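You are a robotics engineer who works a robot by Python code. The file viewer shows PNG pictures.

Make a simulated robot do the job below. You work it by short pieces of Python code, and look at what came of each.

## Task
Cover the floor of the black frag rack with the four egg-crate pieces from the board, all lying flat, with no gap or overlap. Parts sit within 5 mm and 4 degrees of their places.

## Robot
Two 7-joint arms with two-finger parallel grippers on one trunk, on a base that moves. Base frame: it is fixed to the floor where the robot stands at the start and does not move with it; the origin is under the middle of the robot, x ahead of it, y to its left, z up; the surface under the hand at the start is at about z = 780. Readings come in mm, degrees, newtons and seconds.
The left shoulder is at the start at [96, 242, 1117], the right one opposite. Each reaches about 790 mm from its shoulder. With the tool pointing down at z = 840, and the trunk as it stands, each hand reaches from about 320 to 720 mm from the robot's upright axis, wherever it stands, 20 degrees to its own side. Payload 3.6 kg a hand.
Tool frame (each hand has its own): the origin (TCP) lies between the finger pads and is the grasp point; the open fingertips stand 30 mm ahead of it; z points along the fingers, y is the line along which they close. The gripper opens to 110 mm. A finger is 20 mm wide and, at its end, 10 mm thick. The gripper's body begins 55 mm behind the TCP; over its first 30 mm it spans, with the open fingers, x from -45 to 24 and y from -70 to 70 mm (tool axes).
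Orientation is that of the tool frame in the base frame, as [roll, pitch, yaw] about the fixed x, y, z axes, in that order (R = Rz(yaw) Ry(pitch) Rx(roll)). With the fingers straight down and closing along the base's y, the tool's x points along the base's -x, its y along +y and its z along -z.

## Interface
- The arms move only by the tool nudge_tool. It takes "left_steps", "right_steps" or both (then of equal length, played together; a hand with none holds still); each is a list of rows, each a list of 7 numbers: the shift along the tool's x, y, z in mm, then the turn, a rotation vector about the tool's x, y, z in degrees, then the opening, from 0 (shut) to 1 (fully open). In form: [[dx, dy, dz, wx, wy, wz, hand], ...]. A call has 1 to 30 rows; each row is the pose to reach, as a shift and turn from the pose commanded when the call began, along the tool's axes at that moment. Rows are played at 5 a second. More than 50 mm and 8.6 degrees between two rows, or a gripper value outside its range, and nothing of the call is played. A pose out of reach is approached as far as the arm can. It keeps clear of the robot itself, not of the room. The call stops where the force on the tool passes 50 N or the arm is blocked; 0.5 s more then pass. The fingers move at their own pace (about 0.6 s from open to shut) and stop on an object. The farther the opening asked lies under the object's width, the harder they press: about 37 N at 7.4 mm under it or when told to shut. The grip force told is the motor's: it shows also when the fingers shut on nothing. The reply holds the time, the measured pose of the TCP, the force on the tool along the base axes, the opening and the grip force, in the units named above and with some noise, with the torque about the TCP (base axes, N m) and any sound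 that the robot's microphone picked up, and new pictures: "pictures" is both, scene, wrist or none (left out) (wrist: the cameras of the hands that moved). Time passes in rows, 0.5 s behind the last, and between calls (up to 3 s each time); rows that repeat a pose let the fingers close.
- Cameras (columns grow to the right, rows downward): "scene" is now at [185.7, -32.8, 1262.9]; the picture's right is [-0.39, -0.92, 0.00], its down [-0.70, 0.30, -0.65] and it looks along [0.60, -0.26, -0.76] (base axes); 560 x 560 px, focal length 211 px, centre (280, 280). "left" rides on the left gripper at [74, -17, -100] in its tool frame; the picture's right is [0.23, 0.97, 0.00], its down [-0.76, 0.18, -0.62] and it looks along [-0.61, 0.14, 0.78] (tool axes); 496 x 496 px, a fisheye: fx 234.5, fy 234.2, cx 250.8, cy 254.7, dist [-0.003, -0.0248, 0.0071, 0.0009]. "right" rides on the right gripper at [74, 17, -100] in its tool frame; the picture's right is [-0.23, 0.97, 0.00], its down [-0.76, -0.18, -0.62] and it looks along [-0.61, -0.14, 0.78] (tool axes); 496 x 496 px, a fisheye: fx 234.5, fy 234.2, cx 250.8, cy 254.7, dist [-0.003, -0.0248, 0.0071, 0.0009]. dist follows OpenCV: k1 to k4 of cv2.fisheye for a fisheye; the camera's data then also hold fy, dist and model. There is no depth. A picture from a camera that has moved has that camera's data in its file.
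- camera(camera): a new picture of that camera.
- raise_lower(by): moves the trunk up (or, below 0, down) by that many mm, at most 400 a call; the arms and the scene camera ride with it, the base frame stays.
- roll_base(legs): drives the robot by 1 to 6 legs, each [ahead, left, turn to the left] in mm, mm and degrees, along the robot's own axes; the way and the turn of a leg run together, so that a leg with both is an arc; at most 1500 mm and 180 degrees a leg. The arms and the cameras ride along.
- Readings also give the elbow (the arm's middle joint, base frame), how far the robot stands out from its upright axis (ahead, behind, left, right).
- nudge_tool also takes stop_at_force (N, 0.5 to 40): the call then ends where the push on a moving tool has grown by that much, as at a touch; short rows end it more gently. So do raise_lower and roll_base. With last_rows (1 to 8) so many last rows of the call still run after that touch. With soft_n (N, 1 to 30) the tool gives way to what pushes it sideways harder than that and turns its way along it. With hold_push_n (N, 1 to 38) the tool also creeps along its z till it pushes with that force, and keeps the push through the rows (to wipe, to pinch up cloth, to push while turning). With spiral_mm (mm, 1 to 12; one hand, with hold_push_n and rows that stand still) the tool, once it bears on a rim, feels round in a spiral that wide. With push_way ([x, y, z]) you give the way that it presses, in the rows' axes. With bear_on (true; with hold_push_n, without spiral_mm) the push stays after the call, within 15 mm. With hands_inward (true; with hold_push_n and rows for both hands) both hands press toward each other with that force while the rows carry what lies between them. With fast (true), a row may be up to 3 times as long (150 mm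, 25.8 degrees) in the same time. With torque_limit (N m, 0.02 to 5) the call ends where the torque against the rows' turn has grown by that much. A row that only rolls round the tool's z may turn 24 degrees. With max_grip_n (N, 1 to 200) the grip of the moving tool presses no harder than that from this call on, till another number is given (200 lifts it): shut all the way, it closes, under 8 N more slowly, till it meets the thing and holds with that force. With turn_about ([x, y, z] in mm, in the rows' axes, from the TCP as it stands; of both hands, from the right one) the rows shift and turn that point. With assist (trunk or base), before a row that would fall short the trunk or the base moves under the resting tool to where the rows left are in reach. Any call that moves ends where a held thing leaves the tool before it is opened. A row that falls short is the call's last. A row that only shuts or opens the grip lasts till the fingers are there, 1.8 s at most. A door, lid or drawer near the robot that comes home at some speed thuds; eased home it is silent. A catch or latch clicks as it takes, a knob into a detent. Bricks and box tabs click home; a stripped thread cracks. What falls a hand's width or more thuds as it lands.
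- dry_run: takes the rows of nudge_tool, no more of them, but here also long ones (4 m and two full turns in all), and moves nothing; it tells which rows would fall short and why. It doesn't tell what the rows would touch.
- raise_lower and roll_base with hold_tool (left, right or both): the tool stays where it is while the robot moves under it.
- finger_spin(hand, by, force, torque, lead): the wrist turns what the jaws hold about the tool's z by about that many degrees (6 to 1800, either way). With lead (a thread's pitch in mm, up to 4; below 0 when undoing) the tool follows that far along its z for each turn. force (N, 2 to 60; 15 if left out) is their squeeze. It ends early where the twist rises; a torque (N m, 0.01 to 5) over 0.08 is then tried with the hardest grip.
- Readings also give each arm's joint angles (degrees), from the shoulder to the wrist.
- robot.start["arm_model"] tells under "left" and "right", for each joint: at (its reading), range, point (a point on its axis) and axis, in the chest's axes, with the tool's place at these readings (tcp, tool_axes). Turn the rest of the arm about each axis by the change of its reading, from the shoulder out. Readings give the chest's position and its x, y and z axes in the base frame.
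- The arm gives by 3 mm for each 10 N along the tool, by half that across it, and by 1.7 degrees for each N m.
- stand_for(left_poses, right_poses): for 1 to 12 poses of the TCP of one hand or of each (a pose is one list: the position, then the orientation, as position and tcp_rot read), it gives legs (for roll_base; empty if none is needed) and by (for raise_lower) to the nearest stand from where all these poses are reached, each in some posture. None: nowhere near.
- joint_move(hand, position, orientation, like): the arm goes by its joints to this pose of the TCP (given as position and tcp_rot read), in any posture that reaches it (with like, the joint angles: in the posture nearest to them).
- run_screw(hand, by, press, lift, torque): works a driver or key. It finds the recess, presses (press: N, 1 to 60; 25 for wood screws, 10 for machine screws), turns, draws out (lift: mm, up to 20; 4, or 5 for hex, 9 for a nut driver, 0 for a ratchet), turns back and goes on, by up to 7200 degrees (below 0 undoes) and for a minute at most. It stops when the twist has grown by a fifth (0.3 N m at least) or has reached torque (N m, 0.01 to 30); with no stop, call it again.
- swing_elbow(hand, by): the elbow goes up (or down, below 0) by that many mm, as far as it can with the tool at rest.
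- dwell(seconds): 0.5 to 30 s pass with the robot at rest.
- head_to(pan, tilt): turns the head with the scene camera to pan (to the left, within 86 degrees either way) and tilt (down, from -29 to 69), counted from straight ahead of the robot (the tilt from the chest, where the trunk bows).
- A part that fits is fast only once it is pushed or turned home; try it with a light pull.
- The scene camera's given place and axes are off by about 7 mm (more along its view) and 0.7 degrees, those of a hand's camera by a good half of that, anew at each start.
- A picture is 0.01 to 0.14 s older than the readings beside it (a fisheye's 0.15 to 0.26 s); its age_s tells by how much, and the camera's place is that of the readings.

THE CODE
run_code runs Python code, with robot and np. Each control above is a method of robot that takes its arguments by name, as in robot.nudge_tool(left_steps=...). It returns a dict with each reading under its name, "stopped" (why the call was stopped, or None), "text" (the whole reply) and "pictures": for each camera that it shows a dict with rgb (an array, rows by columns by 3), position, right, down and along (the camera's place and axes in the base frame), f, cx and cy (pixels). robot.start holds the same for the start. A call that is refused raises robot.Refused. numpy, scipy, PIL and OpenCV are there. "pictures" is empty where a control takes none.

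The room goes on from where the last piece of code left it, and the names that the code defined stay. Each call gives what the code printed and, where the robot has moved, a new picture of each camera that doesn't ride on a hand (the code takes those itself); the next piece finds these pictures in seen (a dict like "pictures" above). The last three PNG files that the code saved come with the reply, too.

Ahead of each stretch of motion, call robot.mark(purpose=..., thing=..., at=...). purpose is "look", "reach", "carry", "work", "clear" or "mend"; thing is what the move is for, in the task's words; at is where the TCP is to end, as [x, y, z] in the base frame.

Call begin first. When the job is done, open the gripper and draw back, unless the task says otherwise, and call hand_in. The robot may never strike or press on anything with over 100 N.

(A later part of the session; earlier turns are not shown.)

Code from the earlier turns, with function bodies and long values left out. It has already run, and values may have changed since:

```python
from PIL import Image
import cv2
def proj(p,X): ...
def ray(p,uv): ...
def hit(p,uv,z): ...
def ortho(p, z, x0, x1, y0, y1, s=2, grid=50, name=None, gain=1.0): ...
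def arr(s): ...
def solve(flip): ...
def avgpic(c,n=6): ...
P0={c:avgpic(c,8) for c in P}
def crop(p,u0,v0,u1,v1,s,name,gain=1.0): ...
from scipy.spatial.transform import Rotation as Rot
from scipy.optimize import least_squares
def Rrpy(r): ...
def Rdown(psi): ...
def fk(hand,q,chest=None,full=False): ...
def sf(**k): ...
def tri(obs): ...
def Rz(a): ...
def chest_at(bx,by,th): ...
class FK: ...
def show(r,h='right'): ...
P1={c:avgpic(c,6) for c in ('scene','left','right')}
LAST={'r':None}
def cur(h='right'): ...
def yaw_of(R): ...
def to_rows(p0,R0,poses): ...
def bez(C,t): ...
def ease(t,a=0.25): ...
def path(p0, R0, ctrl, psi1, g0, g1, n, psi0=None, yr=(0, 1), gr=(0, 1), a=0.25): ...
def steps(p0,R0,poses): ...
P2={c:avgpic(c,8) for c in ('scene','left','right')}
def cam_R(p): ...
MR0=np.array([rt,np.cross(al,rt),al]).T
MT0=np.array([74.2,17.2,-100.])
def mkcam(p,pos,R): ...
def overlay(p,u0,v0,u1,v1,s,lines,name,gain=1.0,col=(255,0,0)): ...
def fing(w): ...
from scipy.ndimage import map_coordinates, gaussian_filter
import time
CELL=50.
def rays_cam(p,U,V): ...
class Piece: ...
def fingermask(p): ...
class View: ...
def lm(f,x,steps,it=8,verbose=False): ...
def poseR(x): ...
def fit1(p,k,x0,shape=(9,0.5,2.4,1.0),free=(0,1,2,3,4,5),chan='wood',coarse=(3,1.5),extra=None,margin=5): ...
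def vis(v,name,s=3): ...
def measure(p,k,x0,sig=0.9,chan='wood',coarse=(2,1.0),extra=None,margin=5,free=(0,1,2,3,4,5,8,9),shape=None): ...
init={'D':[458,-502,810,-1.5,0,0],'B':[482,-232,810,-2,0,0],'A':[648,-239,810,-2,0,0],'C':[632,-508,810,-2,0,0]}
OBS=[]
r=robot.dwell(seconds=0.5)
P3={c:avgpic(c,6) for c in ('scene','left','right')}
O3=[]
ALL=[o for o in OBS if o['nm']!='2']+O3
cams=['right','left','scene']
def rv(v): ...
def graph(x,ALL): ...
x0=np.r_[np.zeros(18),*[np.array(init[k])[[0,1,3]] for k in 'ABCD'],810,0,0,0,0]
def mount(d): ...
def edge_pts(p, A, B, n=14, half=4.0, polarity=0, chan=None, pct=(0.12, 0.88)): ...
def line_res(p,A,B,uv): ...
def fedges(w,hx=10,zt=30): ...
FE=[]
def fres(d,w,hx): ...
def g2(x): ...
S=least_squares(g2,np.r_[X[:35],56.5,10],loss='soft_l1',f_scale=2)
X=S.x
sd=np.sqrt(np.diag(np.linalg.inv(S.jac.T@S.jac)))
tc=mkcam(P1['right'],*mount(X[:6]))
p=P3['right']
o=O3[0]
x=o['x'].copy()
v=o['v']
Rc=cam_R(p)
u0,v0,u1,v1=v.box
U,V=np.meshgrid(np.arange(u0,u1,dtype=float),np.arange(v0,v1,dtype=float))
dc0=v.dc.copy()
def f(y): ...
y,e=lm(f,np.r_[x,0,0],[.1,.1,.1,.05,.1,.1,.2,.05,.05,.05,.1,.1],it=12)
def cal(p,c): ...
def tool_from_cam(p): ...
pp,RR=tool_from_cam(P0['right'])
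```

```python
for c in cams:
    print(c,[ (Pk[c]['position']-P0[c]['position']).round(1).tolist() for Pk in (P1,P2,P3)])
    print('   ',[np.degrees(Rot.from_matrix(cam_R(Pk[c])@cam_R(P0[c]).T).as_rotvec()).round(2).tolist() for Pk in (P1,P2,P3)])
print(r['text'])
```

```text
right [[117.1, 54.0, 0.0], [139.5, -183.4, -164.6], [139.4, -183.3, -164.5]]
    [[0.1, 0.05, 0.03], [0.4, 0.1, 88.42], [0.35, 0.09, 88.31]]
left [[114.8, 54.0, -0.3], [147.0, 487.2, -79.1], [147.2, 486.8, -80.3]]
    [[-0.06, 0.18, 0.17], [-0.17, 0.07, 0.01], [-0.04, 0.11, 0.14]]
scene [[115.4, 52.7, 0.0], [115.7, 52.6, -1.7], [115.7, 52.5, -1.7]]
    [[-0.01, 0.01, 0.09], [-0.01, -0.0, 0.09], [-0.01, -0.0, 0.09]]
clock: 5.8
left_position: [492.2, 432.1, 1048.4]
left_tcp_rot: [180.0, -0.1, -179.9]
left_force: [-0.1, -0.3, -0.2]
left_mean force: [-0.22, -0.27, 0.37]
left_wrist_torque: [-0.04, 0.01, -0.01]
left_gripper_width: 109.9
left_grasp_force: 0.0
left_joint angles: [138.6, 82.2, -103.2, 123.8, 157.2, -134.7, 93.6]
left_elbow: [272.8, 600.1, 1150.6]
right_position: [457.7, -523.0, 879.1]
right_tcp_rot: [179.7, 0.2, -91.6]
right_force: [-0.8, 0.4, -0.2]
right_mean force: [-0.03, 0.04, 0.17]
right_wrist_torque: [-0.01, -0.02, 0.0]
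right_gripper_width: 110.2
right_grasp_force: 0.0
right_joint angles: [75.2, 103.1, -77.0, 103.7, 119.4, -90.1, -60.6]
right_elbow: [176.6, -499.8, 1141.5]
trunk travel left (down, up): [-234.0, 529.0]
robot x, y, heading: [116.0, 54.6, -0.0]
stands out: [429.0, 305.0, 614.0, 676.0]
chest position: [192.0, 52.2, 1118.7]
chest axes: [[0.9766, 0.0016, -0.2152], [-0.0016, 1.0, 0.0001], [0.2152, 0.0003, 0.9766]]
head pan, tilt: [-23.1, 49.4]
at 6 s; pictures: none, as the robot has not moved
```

```python
stops=sorted({(o['nm'],o['cam']) for o in ALL})
READ={('0','right'):([373.2,-431.4,1041.8],P0),('1','right'):([489.1,-378.9,1042.9],P1),('3','right'):([457.65,-523.0,879.0],P3)}
def graph2(x,wprior=None):
    M={c:x[6*i:6*i+6] for i,c in enumerate(cams)}; Q={k:x[18+3*i:21+3*i] for i,k in enumerate('ABCD')}; z,sc=x[30:32]; off=x[32:35]
    N={s:x[37+6*i:43+6*i] for i,s in enumerate(stops)}; out=[]
    for o in ALL:
        d=M[o['cam']]; n=N[(o['nm'],o['cam'])]; Rc=rv(n[3:])@o['Rc']@rv(d[3:]); tc=o['tc']+o['Rc']@d[:3]+n[:3]
        if o['nm']=='1': tc=tc+off[0]*np.array([.91,.41,0])
        q=Q[o['k']]; Rcp=Rc.T@Rz(q[2]); t=Rc.T@(np.array([q[0],q[1],z])-tc)/(1+sc/100)
        e=np.r_[o['R'].T@(t-o['t']),np.degrees(Rot.from_matrix(o['R'].T@Rcp).as_rotvec())]
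        out.append(o['L']@e*(1 if o['cam']=='right' else 0.4))
    for c in cams: out.append(M[c]/(np.array([2.5,2.5,4,.3,.3,.3])*(1.8 if c=='scene' else 1)))
    for s in stops:
        out.append(N[s]/([.7,.7,.7,.1,.1,.1] if s[1]!='scene' else [.3,.3,.3,.03,.03,.03]))
        if s in READ: out.append((tool_from_cam(READ[s][1]['right'])[0]+N[s][:3]-READ[s][0])/.7)
    out.append([sc/SCP,*(off/[3,3,.3])]); out.append(np.median(fres(x[:6],x[35],x[36]),0)/0.25); out.append([(x[36]-10)/0.3])
    return np.concatenate(out)
for SCP in (2,0.01):
    S=least_squares(graph2,np.r_[X[:37],np.zeros(6*len(stops))],loss='soft_l1',f_scale=2); X2=S.x; sd=np.sqrt(np.diag(np.linalg.inv(S.jac.T@S.jac)))
    print('cost',S.cost)
    for i,c in enumerate(cams): print(c,X2[6*i:6*i+6].round(2),sd[6*i:6*i+6].round(2))
    print(X2[18:30].reshape(4,3).round(2),X2[30:37].round(2),sd[30:37].round(2),MR0@X2[:3])
    for i,s in enumerate(stops): print(s,X2[37+6*i:43+6*i].round(2))
```

```text
cost 58.95345514805127
right [ 2.04 -1.14  5.11  0.   -0.22  0.15] [0.25 0.29 1.2  0.07 0.08 0.07]
left [-0.12  1.29 -3.85 -0.02  0.16 -0.16] [1.46 1.51 1.89 0.16 0.15 0.13]
scene [-0.26  1.48 -0.36  0.05  0.    0.14] [1.86 1.62 1.94 0.14 0.15 0.1 ]
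[[ 650.01 -240.3    -2.46]
 [ 484.87 -232.95   -2.44]
 [ 633.3  -510.84   -2.54]
 [ 458.03 -503.11   -2.59]] [805.55   0.51  -0.28   0.     0.    56.37   9.76] [0.93 0.27 0.75 3.   0.3  0.47 0.15] [-2.69395813  1.46213904  4.71119426]
('0', 'left') [-0.3   0.12  0.    0.04  0.04  0.01]
('0', 'right') [ 0.4   0.16 -0.    0.02  0.05  0.01]
('0', 'scene') [-0.06 -0.05 -0.01  0.    0.   -0.01]
('1', 'left') [ 0.32 -0.12  0.14 -0.04 -0.04  0.01]
('1', 'right') [-0.64 -0.92  0.12 -0.06  0.01  0.06]
('3', 'right') [-0.01  0.28  0.74  0.07  0.02 -0.05]
('3', 'scene') [ 0.05  0.06  0.01 -0.   -0.01  0.01]
cost 60.74254025280788
right [ 2.03 -1.32  6.5   0.01 -0.22  0.15] [0.25 0.27 0.95 0.07 0.08 0.07]
left [-1.86  0.53 -1.99 -0.    0.15 -0.17] [1.17 1.43 1.59 0.16 0.15 0.13]
scene [ 1.43  1.48  2.29  0.05 -0.01  0.13] [1.63 1.62 1.34 0.14 0.15 0.1 ]
[[ 649.   -241.28   -2.46]
 [ 484.69 -233.97   -2.43]
 [ 632.38 -510.45   -2.54]
 [ 458.   -502.77   -2.59]] [805.8    0.    -0.83   0.    -0.    55.83   9.68] [0.93 0.01 0.69 3.   0.3  0.38 0.14] [-3.4021019   1.28715869  5.90824207]
('0', 'left') [-0.28  0.06 -0.03  0.04  0.04  0.01]
('0', 'right') [ 0.49  0.18 -0.2   0.03  0.05  0.01]
('0', 'scene') [ 0.04 -0.    0.01  0.01 -0.   -0.  ]
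('1', 'left') [ 0.31 -0.2   0.1  -0.04 -0.04  0.01]
('1', 'right') [-0.63 -0.92 -0.1  -0.05  0.    0.06]
('3', 'right') [-0.11  0.35  1.3   0.09  0.02 -0.05]
('3', 'scene') [-0.04 -0.   -0.01 -0.01  0.    0.  ]
at 6 s; pictures: none, as the robot has not moved
```

```python
X=X2.copy()
PIECE={k:X[18+3*i:21+3*i].copy() for i,k in enumerate('ABCD')}; ZT=805.8
def best(h='right'):
    # mean of the TCP reading and the pose that the camera data imply
    p,R=cur(h); q=robot.camera(camera='right')['pictures']['right']; p2,R2=tool_from_cam(q)
    return (p+p2)/2,R@Rot.from_rotvec(Rot.from_matrix(R.T@R2).as_rotvec()/2).as_matrix()
def go(poses,p0,R0,**k):
    st=steps(p0,R0,poses); r=robot.nudge_tool(right_steps=to_rows(p0,R0,poses),**k); LAST['r']=r; print('max step',st); show(r); return r
def gpt(k,loc): q=PIECE[k]; return np.array([q[0],q[1],0])+Rz(q[2])@np.array([loc[0],loc[1],0])
g=gpt('D',(0,-21))+[0,0,ZT-5+30]; print(g)
p0,R0=cur(); p0=np.array([457.3,-523.2,879.0])
ps=path(p0,R0,[g+[0,0,20],g],270+PIECE['D'][2],1,1,5)
ps+=[(g,ps[-1][1],1),(g,ps[-1][1],0.8),(g,ps[-1][1],0.8),(g,ps[-1][1],0.8)]
r=go(ps,p0,R0,max_grip_n=25)
P4=avgpic('right',6)
Image.fromarray(P4['rgb']).resize((992,992),Image.LANCZOS).save('a.png')
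def toolcam(p): return mkcam(p,*mount(X[:6]))
def inhand(p,k,x0,chan='wood',extra=None,margin=5,coarse=(2,1.0)):
    # pose in a frame fixed to the tool: tool axes turned so that z is up (x same, y and z flipped)
    t,R=mount(X[:6]); F=np.diag([1,-1,-1.]); q=mkcam(p,F@t,F@R)
    x,e,v=fit1(q,k,x0,shape=(9.4,0.35,2.83,0.9),free=(0,1,2,3,4,5,8,9),chan=chan,extra=extra,margin=margin,coarse=coarse); return x,e,v
x,e,v=inhand(P4,'D',[-21,0,-25,90,0,0]); print(x.round(2),e); vis(v,'b.png',2)
```

```text
[ 457.05459664 -523.75171173  830.8       ]
max step [13.7  0.2]
stopped: None | t 8.3 | pos [457.0, -522.9, 831.0] rot [-179.4, -0.1, -92.8] F [-0.3, 0.5, 0.5] T [0.1, -0.02, 0.0] w 98.3 g 22.1 q [72.1, 100.8, -82.6, 102.1, 112.9, -78.5, -63.3] elb [189.5, -503.2, 1133.0]
  > right joints allow a turn about the tool's z of: [230.0, -110.0]
[-20.93  -0.1  -25.1   90.16  -0.03   0.56   9.4    0.35   2.76   0.87] 0.16002614337917406
at 8 s; pictures: scene, a.png, b.png
```

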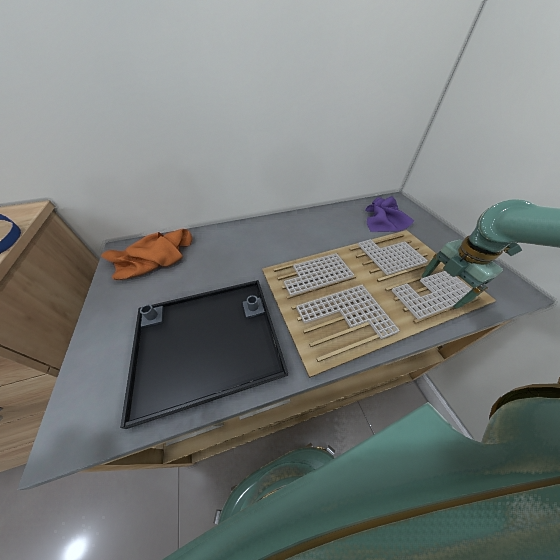

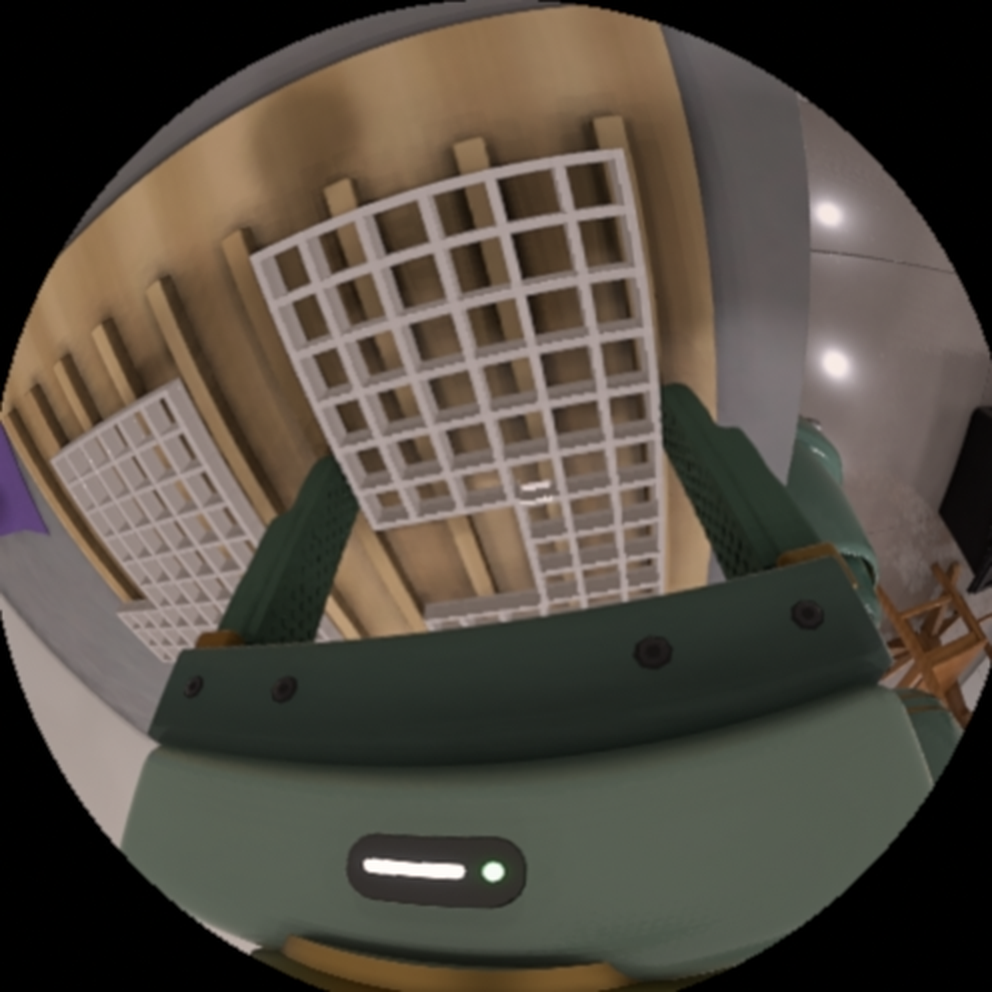

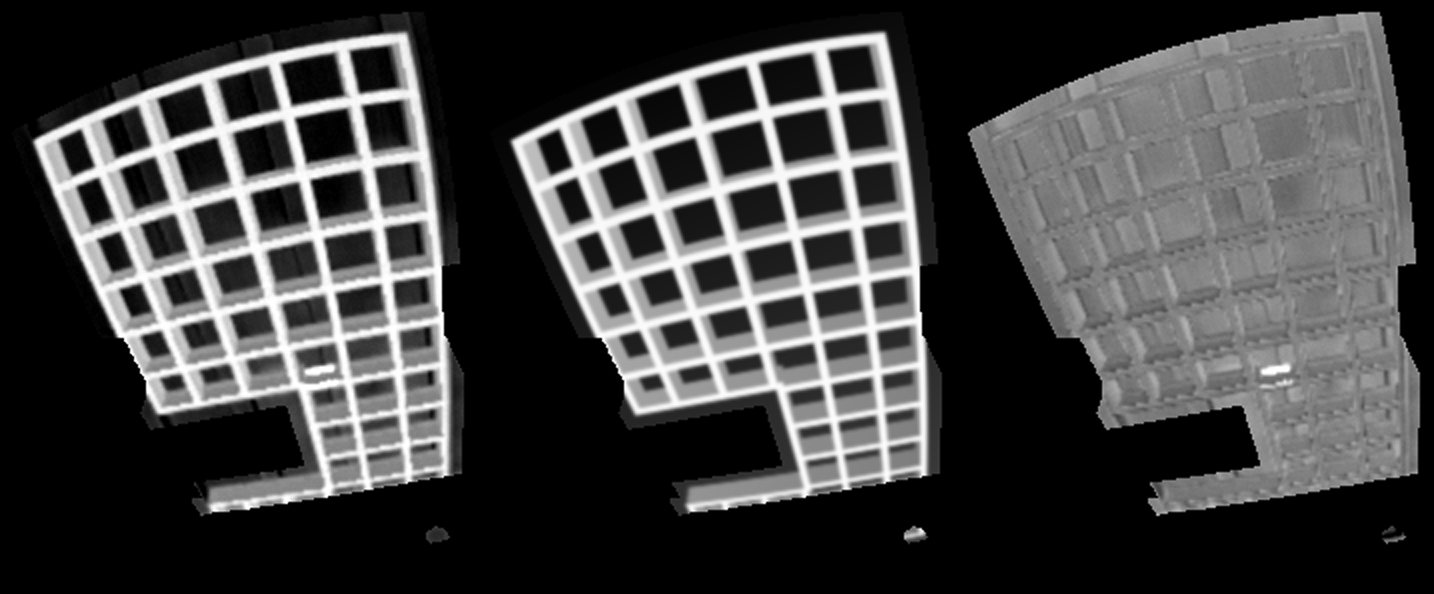

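```python
# rack params: x,y,yaw,hx,hy,wall,zrim,zfloor,zbase,hb,ztable
RN='x y yaw hx hy wall zrim zfloor zbase hb ztab'.split()
def cellc(r_,c_): return np.array([(2-r_)*CELL,(2.5-c_)*CELL,0.])
def rboxes(k):
    x,y,a,hx,hy,w,zr,zf,zb,hb,zt=k[:11]
    B=[([hx,-hy-w,zt],[hx+w,hy+w,zr]),([-hx-w,-hy-w,zt],[-hx,hy+w,zr]),([-hx,hy,zt],[hx,hy+w,zr]),([-hx,-hy-w,zt],[hx,-hy,zr]),([-hx,-hy,zt],[hx,hy,zf])]
    for c in (cellc(0,0),cellc(1,5)): B.append(([c[0]-hb,c[1]-hb,zt],[c[0]+hb,c[1]+hb,zb]))
    return np.array(B,np.float32)
def cast(o,d,B):
    inv=1/np.where(np.abs(d)<1e-7,1e-7,d).astype(np.float32); best=np.full(len(d),1e9,np.float32); lab=np.zeros(len(d),np.int32); o=o.astype(np.float32)
    for i,(lo,hi) in enumerate(B):
        t0=(lo-o)*inv; t1=(hi-o)*inv; tn=np.minimum(t0,t1); tf=np.maximum(t0,t1)
        a=np.maximum(np.maximum(tn[:,0],tn[:,1]),tn[:,2]); b=np.minimum(np.minimum(tf[:,0],tf[:,1]),tf[:,2])
        h=(a<b)&(a<best)&(a>0); best[h]=a[h]; lab[h]=1+3*i+np.argmax(tn[h],1)
    return lab,best
class RView:
    def __init__(s,p,k,extra=None,band=3,ss=3,sig=0.7):
        s.p=p; s.sig=sig; N=p['rgb'].shape[0]; s.ss=ss
        U,V=np.meshgrid(np.arange(N,dtype=float),np.arange(N,dtype=float)); dc=rays_cam(p,U,V).reshape(-1,3)
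        o,d=s.loc(k,dc,p); lab,_=cast(o,d,rboxes(k)); lab=lab.reshape(N,N)
        ed=cv2.dilate(lab.astype(np.uint8),np.ones((3,3)))!=cv2.erode(lab.astype(np.uint8),np.ones((3,3)))
        m=cv2.dilate(ed.astype(np.uint8),np.ones((2*band-1,2*band-1)))>0
        bad=np.zeros(len(d),bool)
        for c in (cellc(0,0),cellc(1,5)):
            for z in np.linspace(k[8],k[8]+50,14):
                t=(z-o[2])/np.minimum(d[:,2],-1e-3); bad|=np.hypot(o[0]+t*d[:,0]-c[0],o[1]+t*d[:,1]-c[1])<18
        m&=~bad.reshape(N,N)&~fingermask(p)
        im=p['rgb'].astype(float); wood=cv2.dilate(((im[...,0]>1.3*im[...,2])&(im[...,0]>90)).astype(np.uint8),np.ones((5,5)))>0; m&=~wood
        if p.get('model')=='fisheye': m&=np.hypot(U-p['cx'],V-p['cy'])<243
        if extra is not None: m&=~extra
        s.m=m; s.big=cv2.dilate(m.astype(np.uint8),np.ones((7,7)))>0; vv,uu=np.nonzero(s.big); s.n=len(uu)
        s.sl=(slice(vv.min(),vv.max()+1),slice(uu.min(),uu.max()+1))
        n=ss*ss; j=np.stack([(np.arange(n)+.5)/n,((np.arange(n)*(ss+1))%n+.5)/n],1); sh=np.random.RandomState(0).rand(s.n,1,2); j=(j[None]+sh)%1-.5
        s.dc=rays_cam(p,uu[:,None]+j[...,0],vv[:,None]+j[...,1]).reshape(-1,3)
        s.I=np.sqrt(im.mean(-1))[m]; s.I=im.mean(-1)[m]
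        s.un=((U-U[m].mean())/100)[m]; s.vn=((V-V[m].mean())/100)[m]
        s.labs=[l for l in np.unique(lab[m]) if (lab[m]==l).sum()>6]
        s.w=1/np.sqrt(cv2.GaussianBlur(im.mean(-1),(0,0),2)[m]+10)
    def loc(s,k,dc,p):
        R=Rz(k[2]); return R.T@(p['position']-[k[0],k[1],0]),dc@(R.T@cam_R(p)).T
    def res(s,k,p=None,full=False):
        o,d=s.loc(k,s.dc,p or s.p); lab=cast(o,d,rboxes(k))[0].reshape(s.n,-1); B=[]; big=s.big[s.sl]; m=s.m[s.sl]
        for l in s.labs:
            F=np.zeros(big.shape,np.float32); F[big]=(lab==l).mean(1); F=cv2.GaussianBlur(F,(0,0),s.sig)[m]; B+=[F,F*s.un,F*s.vn]
            if l in (0,15): B+=[F*s.un**2,F*s.vn**2,F*s.un*s.vn]
        B=np.stack(B,1); Bw=B*s.w[:,None]; co=np.linalg.solve(Bw.T@Bw+1e-4*np.eye(B.shape[1]),Bw.T@(s.I*s.w))
        if full: return B@co
        return (B@co-s.I)*s.w
    def vis(s,k,name,z=4,p=None):
        A=np.zeros(s.m.shape); Bm=A.copy(); A[s.m]=s.I; Bm[s.m]=s.res(k,p,full=True); g=lambda a:(255*np.clip(a/255,0,1)**.55)[s.sl]
        Image.fromarray(cv2.resize(np.hstack([g(A),g(Bm)]).astype(np.uint8),None,fx=z,fy=z,interpolation=cv2.INTER_CUBIC)).save(name)
def shiftcam(p,d): return mkcam(p,p['position']+np.array([d[0],d[1],0]),cam_R(p))
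RV=[cal(P3['scene'],'scene'),cal(P0['scene'],'scene'),cal(P1['left'],'left'),cal(P3['left'],'left'),cal(P1['right'],'right')]
K=np.array([572.5,97,-6,126,151,6,799,784,793,24.5,780]); offs=np.zeros((len(RV),2)); t=time.time()
for rnd in range(2):
    VS=[RView(shiftcam(p,o),K,sig=(0.6 if i<4 else 0.9)*(1.5 if rnd==0 else 1),band=4 if rnd==0 else 3) for i,(p,o) in enumerate(zip(RV,offs))]
    cache={}
    def f(y):
        k=np.r_[y[:10],780]; out=[]
        for i,v in enumerate(VS):
            key=(i,*y[:10],*y[10+2*i:12+2*i])
            if key not in cache: cache[key]=v.res(k,shiftcam(RV[i],y[10+2*i:12+2*i]))
            out.append(cache[key])
        return np.r_[np.concatenate(out),y[10:]*0.6]
    y,e=lm(f,np.r_[K[:10],offs.ravel()],[.4,.4,.15,.4,.4,.4,.5,.8,.5,.4]+[.4]*offs.size,it=5); K[:10]=y[:10]; offs=y[10:].reshape(-1,2)
    print(dict(zip(RN,K.round(2))),offs.round(1).tolist(),e,time.time()-t)
VS[0].vis(K,'a.png',4,shiftcam(RV[0],offs[0])); VS[2].vis(K,'b.png',4,shiftcam(RV[2],offs[2])); VS[3].vis(K,'c.png',4,shiftcam(RV[3],offs[3]))
```

```text
{'x': np.float64(571.88), 'y': np.float64(95.2), 'yaw': np.float64(-5.76), 'hx': np.float64(126.26), 'hy': np.float64(151.26), 'wall': np.float64(6.75), 'zrim': np.float64(801.65), 'zfloor': np.float64(788.35), 'zbase': np.float64(797.15), 'hb': np.float64(24.06), 'ztab': np.float64(780.0)} [[-0.2, 1.8], [0.1, 1.6], [0.8, 1.0], [-1.6, 0.7], [-1.5, -0.1]] 1.0612833236827541 14.020297288894653
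{'x': np.float64(571.96), 'y': np.float64(94.89), 'yaw': np.float64(-5.73), 'hx': np.float64(126.37), 'hy': np.float64(151.83), 'wall': np.float64(6.51), 'zrim': np.float64(801.94), 'zfloor': np.float64(788.92), 'zbase': np.float64(797.84), 'hb': np.float64(24.08), 'ztab': np.float64(780.0)} [[-0.1, 1.8], [0.4, 2.1], [1.0, 0.7], [-1.8, 0.9], [-1.5, -1.2]] 1.022397223886805 23.2823543548584
at 8 s; pictures: a.png, b.png, c.png
```

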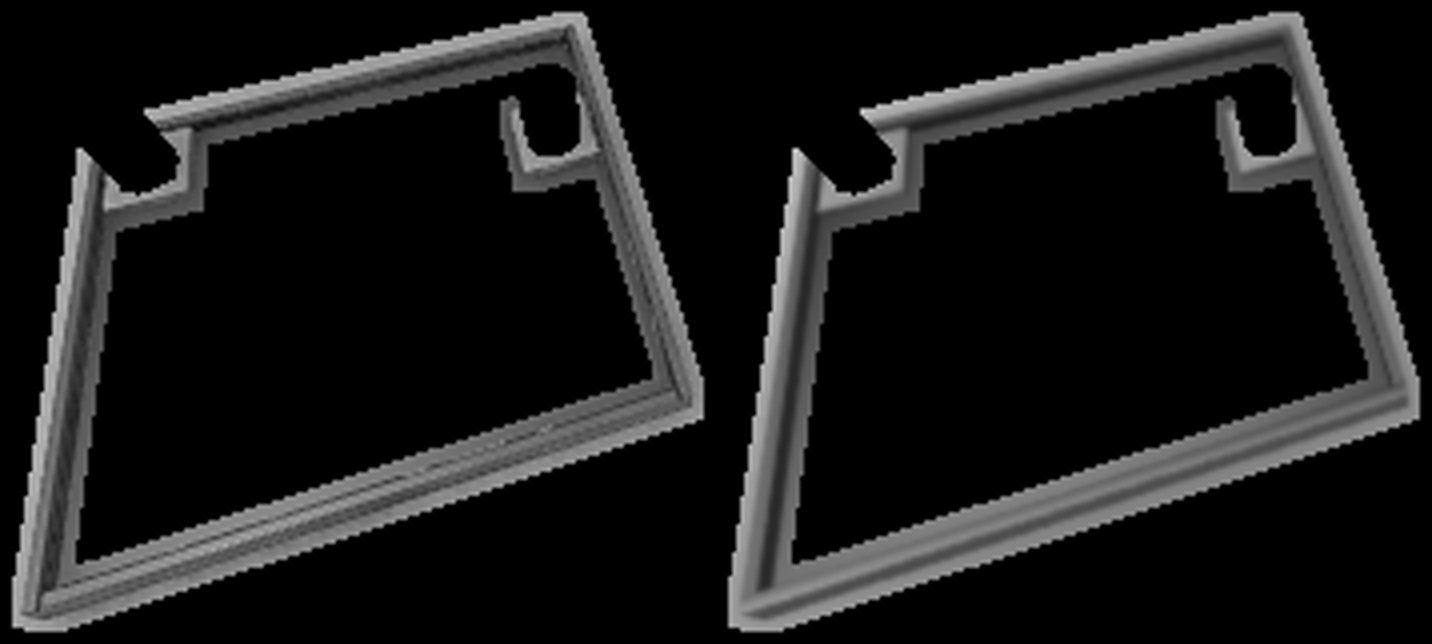

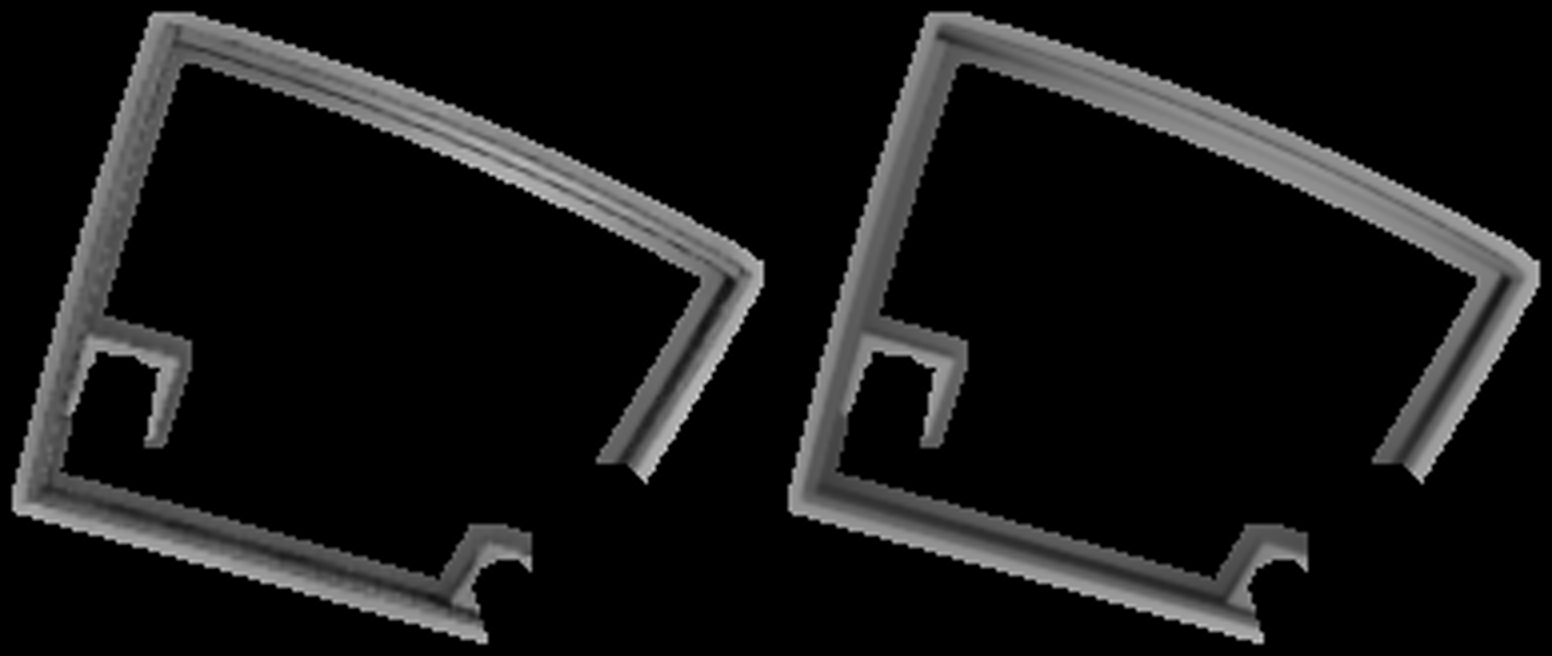

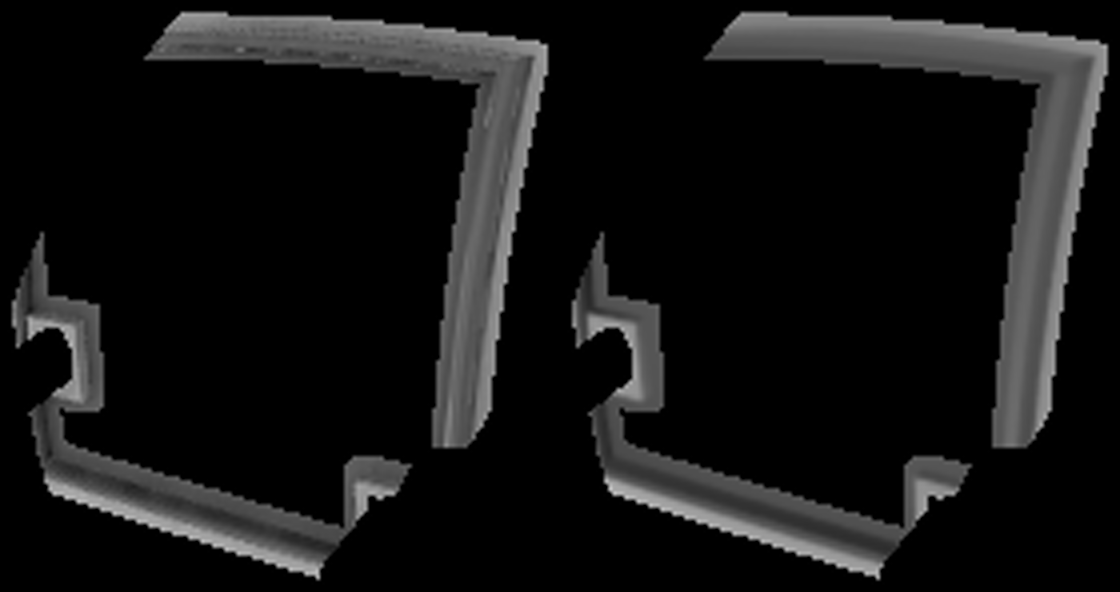

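```python
FF=np.diag([1,-1,-1.])
def tool_for(xh,Rw,tw):
    # tool pose that puts the held piece (in-hand pose xh) at Rw,tw
    RF=Rw@poseR(xh).T; return tw-RF@xh[:3],RF@FF
def piece_at(xh,p,R): RF=R@FF; return RF@poseR(xh),p+RF@xh[:3]
SLOT={'D':(cellc(1.5,4.5),-90),'A':(cellc(2.5,0.5),-90),'C':(cellc(1,2),180),'B':(cellc(3,3.5),180)}
def slot(k,K,ztop,d=(0,0)):
    c,a=SLOT[k]; return Rz(K[2]+a),np.array([K[0],K[1],ztop])+Rz(K[2])@(c+[d[0],d[1],0])
def sm(t): t=np.clip(t,0,1); return t*t*(3-2*t)
def hop(p0,R0,p1,R1,dpsi,zH,n,g0,g1=None,up=0.3,dn=0.7,lat=(0.1,0.85),bulge=(0,0),hold=2,gr=(0.2,0.7)):
    g1=g0 if g1 is None else g1; out=[]
    y0=yaw_of(R0); dy=(yaw_of(R1)-y0-dpsi+180)%360-180+dpsi
    E=Rot.from_matrix(R1@(Rz(dy)@R0).T).as_rotvec()
    for i in range(1,n+1):
        t=i/n; s=ease(np.clip((t-lat[0])/(lat[1]-lat[0]),0,1),0.25 if abs(dy)<150 else 0.2)
        p=p0+(p1-p0)*s; p[:2]+=np.array(bulge)*4*s*(1-s); p[2]=p0[2]+(zH-p0[2])*sm(t/up)+(p1[2]-zH)*sm((t-dn)/(1-dn))
        out.append((p,Rot.from_rotvec(E*s).as_matrix()@Rz(dy*s)@R0,g0+(g1-g0)*np.clip((t-gr[0])/(gr[1]-gr[0]),0,1)))
    return out+[out[-1]]*hold
XH=x[:6].copy(); XH[4:]=0
pt,Rt=tool_for(XH,*slot('D',K,815+9.4)); print(pt,yaw_of(Rt))
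p0=g.copy(); R0=Rdown(270+PIECE['D'][2])
ps=hop(p0,R0,pt,Rt,-93,895,26,0.8,up=0.25,dn=0.72,lat=(0.08,0.84),bulge=(35,0))
for p,R,_ in ps: print(p.round(0),round(yaw_of(R)),end=' | ')
print(steps(p0,R0,ps)); print(robot.dry_run(right_steps=to_rows(p0,R0,ps))['text'])
```

```text
[566.02632303  -5.05081596 849.49786141] 174.10471625735573
[ 457. -524.  835.] -93 | [ 457. -524.  845.] -93 | [ 458. -521.  859.] -93 | [ 463. -511.  874.] -95 | [ 471. -494.  886.] -98 | [ 482. -469.  894.] -102 | [ 494. -438.  895.] -108 | [ 507. -403.  895.] -114 | [ 519. -368.  895.] -121 | [ 530. -333.  895.] -127 | [ 539. -298.  895.] -133 | [ 547. -263.  895.] -139 | [ 553. -228.  895.] -146 | [ 559. -193.  895.] -152 | [ 563. -158.  895.] -158 | [ 566. -123.  895.] -165 | [567. -88. 895.] -171 | [568. -57. 895.] -176 | [567. -34. 895.] 179 | [567. -17. 891.] 176 | [566.  -8. 884.] 175 | [566.  -5. 876.] 174 | [566.  -5. 866.] 174 | [566.  -5. 858.] 174 | [566.  -5. 852.] 174 | [566.  -5. 849.] 174 | [566.  -5. 849.] 174 | [566.  -5. 849.] 174 | [37.3  6.3]
every row is in reach
at 8 s; pictures: scene
```

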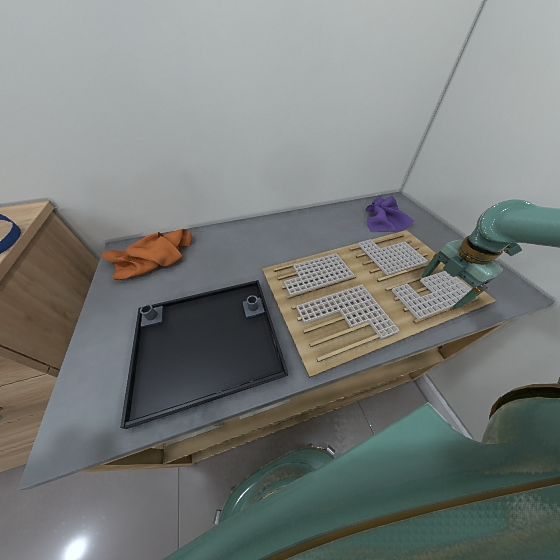

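```python
robot.mark(purpose='carry',thing='notched egg-crate piece',at=[566,-5,824])
r=go(ps,p0,R0); CMD=ps[-1]
P5={c:avgpic(c,6) for c in cams}
Image.fromarray((255*(P5['right']['rgb']/255)**.7).astype(np.uint8)).resize((1240,1240),Image.LANCZOS).save('a.png')
x,e,v=inhand(P5['right'],'D',XH,chan='gray',margin=3); print(x.round(2),e); vis(v,'b.png',2)
print(tool_from_cam(P5['right'])[0],Rot.from_matrix(tool_from_cam(P5['right'])[1]).as_euler('xyz',degrees=True))
```

```text
max step [37.3  6.3]
stopped: stopped in row 8 (right hand): the held thing left the tool; the commanded pose is now the measured one | t 10.3 | pos [487.6, -454.2, 895.3] rot [-179.4, -0.4, -106.0] F [-0.3, 0.3, 0.0] T [0.05, 0.0, -0.04] w 88.2 g 0.0 q [74.8, 97.4, -71.2, 112.9, 118.5, -96.7, -28.4] elb [203.8, -505.0, 1130.5]
  > right joints allow a turn about the tool's z of: [200.0, -140.0]
  > stopped in row 8 (right hand): the held thing left the tool; the commanded pose is now the measured one
[-15.01  -3.04  -0.51  93.86  13.65  -5.26   9.4    0.35   2.95  13.69] 0.9240912968784413
[ 487.74544542 -453.54804158  894.63008023] [-179.52281928   -0.4008248  -106.04581107]
at 10 s; pictures: scene, a.png, b.png
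```

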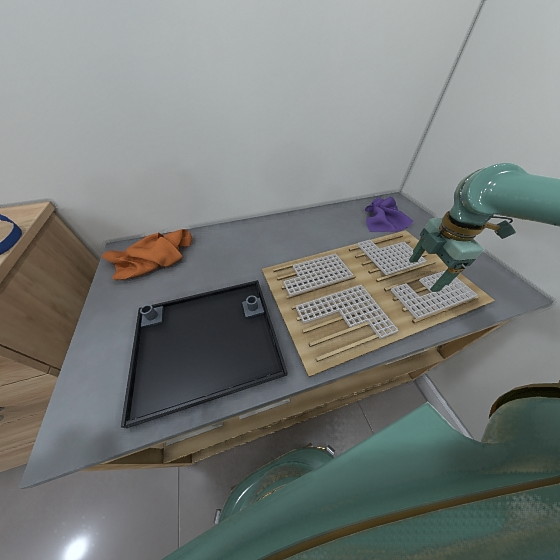

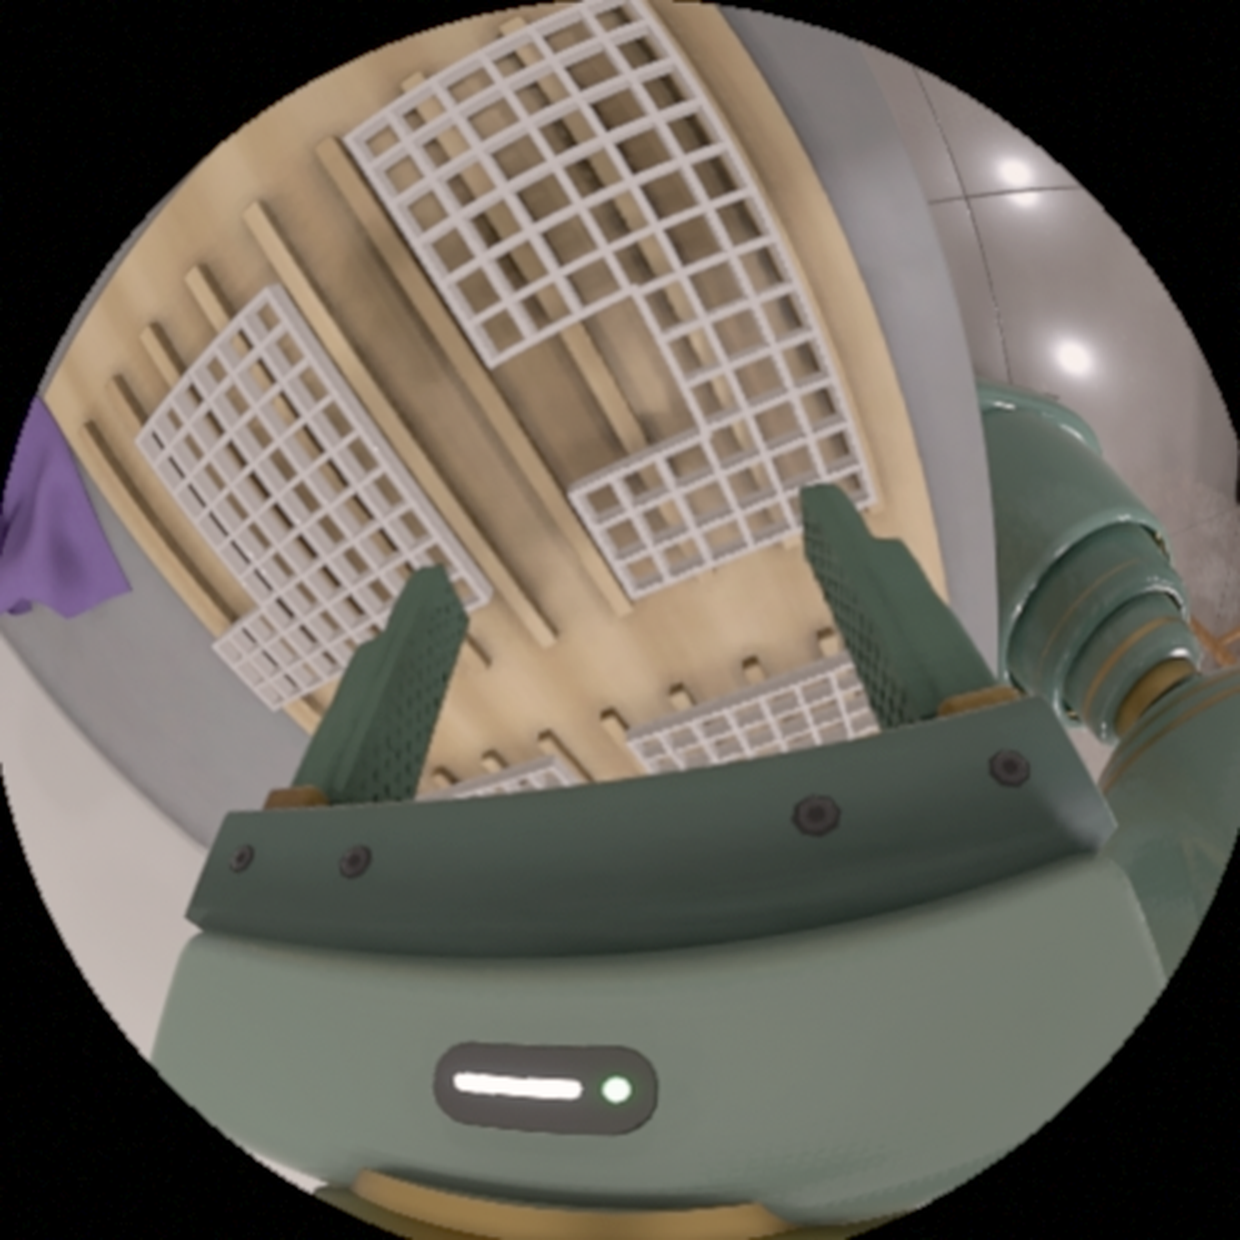

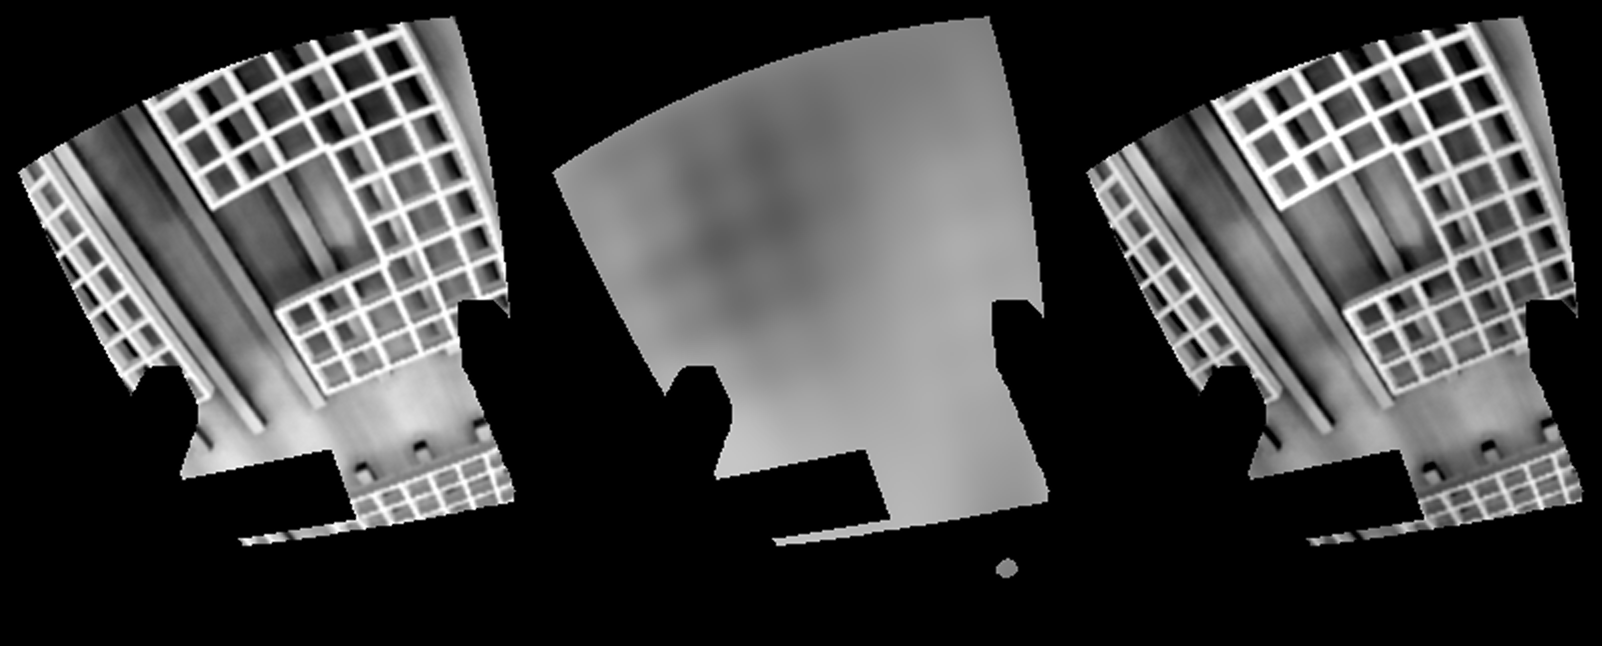

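```python
q=cal(P5['right'],'right')
for k in 'DC':
    x,e,v=fit1(q,k,[*PIECE[k][:2],ZT,PIECE[k][2],0,0],shape=(9.4,.35,2.83,.9),free=(0,1,2,3,4,5,8,9),coarse=(4,2,1)); print(k,x.round(2),e)
tc=toolcam(P4)
overlay(tc,130,205,200,285,14,fing(49.9),'a.png',1.6)
overlay(tc,305,175,375,255,14,fing(49.9),'b.png',1.6)
crop(P5['scene'],385,205,495,325,10,'c.png',1.4)
print(r['text'])
```

```text
D [ 458.32 -502.96  805.16   -2.57    0.1    -0.01    9.4     0.35    2.83    0.88] 0.14214741381835977
C [ 633.36 -509.28  805.16   -2.11    0.51   -0.4     9.4     0.35    2.59    0.81] 0.22843394424038696
clock: 10.3
left_position: [490.6, 430.2, 1050.3]
left_tcp_rot: [179.9, 0.0, -179.9]
left_force: [-0.4, 1.0, -0.9]
left_wrist_torque: [0.01, 0.01, -0.01]
left_gripper_width: 109.9
left_grasp_force: 0.1
left_joint angles: [138.3, 82.2, -103.2, 123.8, 156.7, -134.2, 93.3]
left_elbow: [270.3, 598.9, 1153.5]
right_position: [487.6, -454.2, 895.3]
right_tcp_rot: [-179.4, -0.4, -106.0]
right_force: [-0.3, 0.3, 0.0]
right_wrist_torque: [0.05, 0.0, -0.04]
right_gripper_width: 88.2
right_grasp_force: 0.0
right_joint angles: [74.8, 97.4, -71.2, 112.9, 118.5, -96.7, -28.4]
right_elbow: [203.8, -505.0, 1130.5]
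right joints allow a turn about the tool's z of: [200.0, -140.0]
trunk travel left (down, up): [-234.0, 529.0]
robot x, y, heading: [115.9, 54.6, -0.0]
stands out: [432.0, 305.0, 613.0, 615.0]
chest position: [191.0, 51.0, 1120.3]
chest axes: [[0.9772, 0.0017, -0.2125], [-0.0016, 1.0, 0.0007], [0.2125, -0.0004, 0.9772]]
head pan, tilt: [-23.1, 49.4]
stopped in row 8 (right hand): the held thing left the tool; the commanded pose is now the measured one
at 10 s; pictures: a.png, b.png, c.png
```

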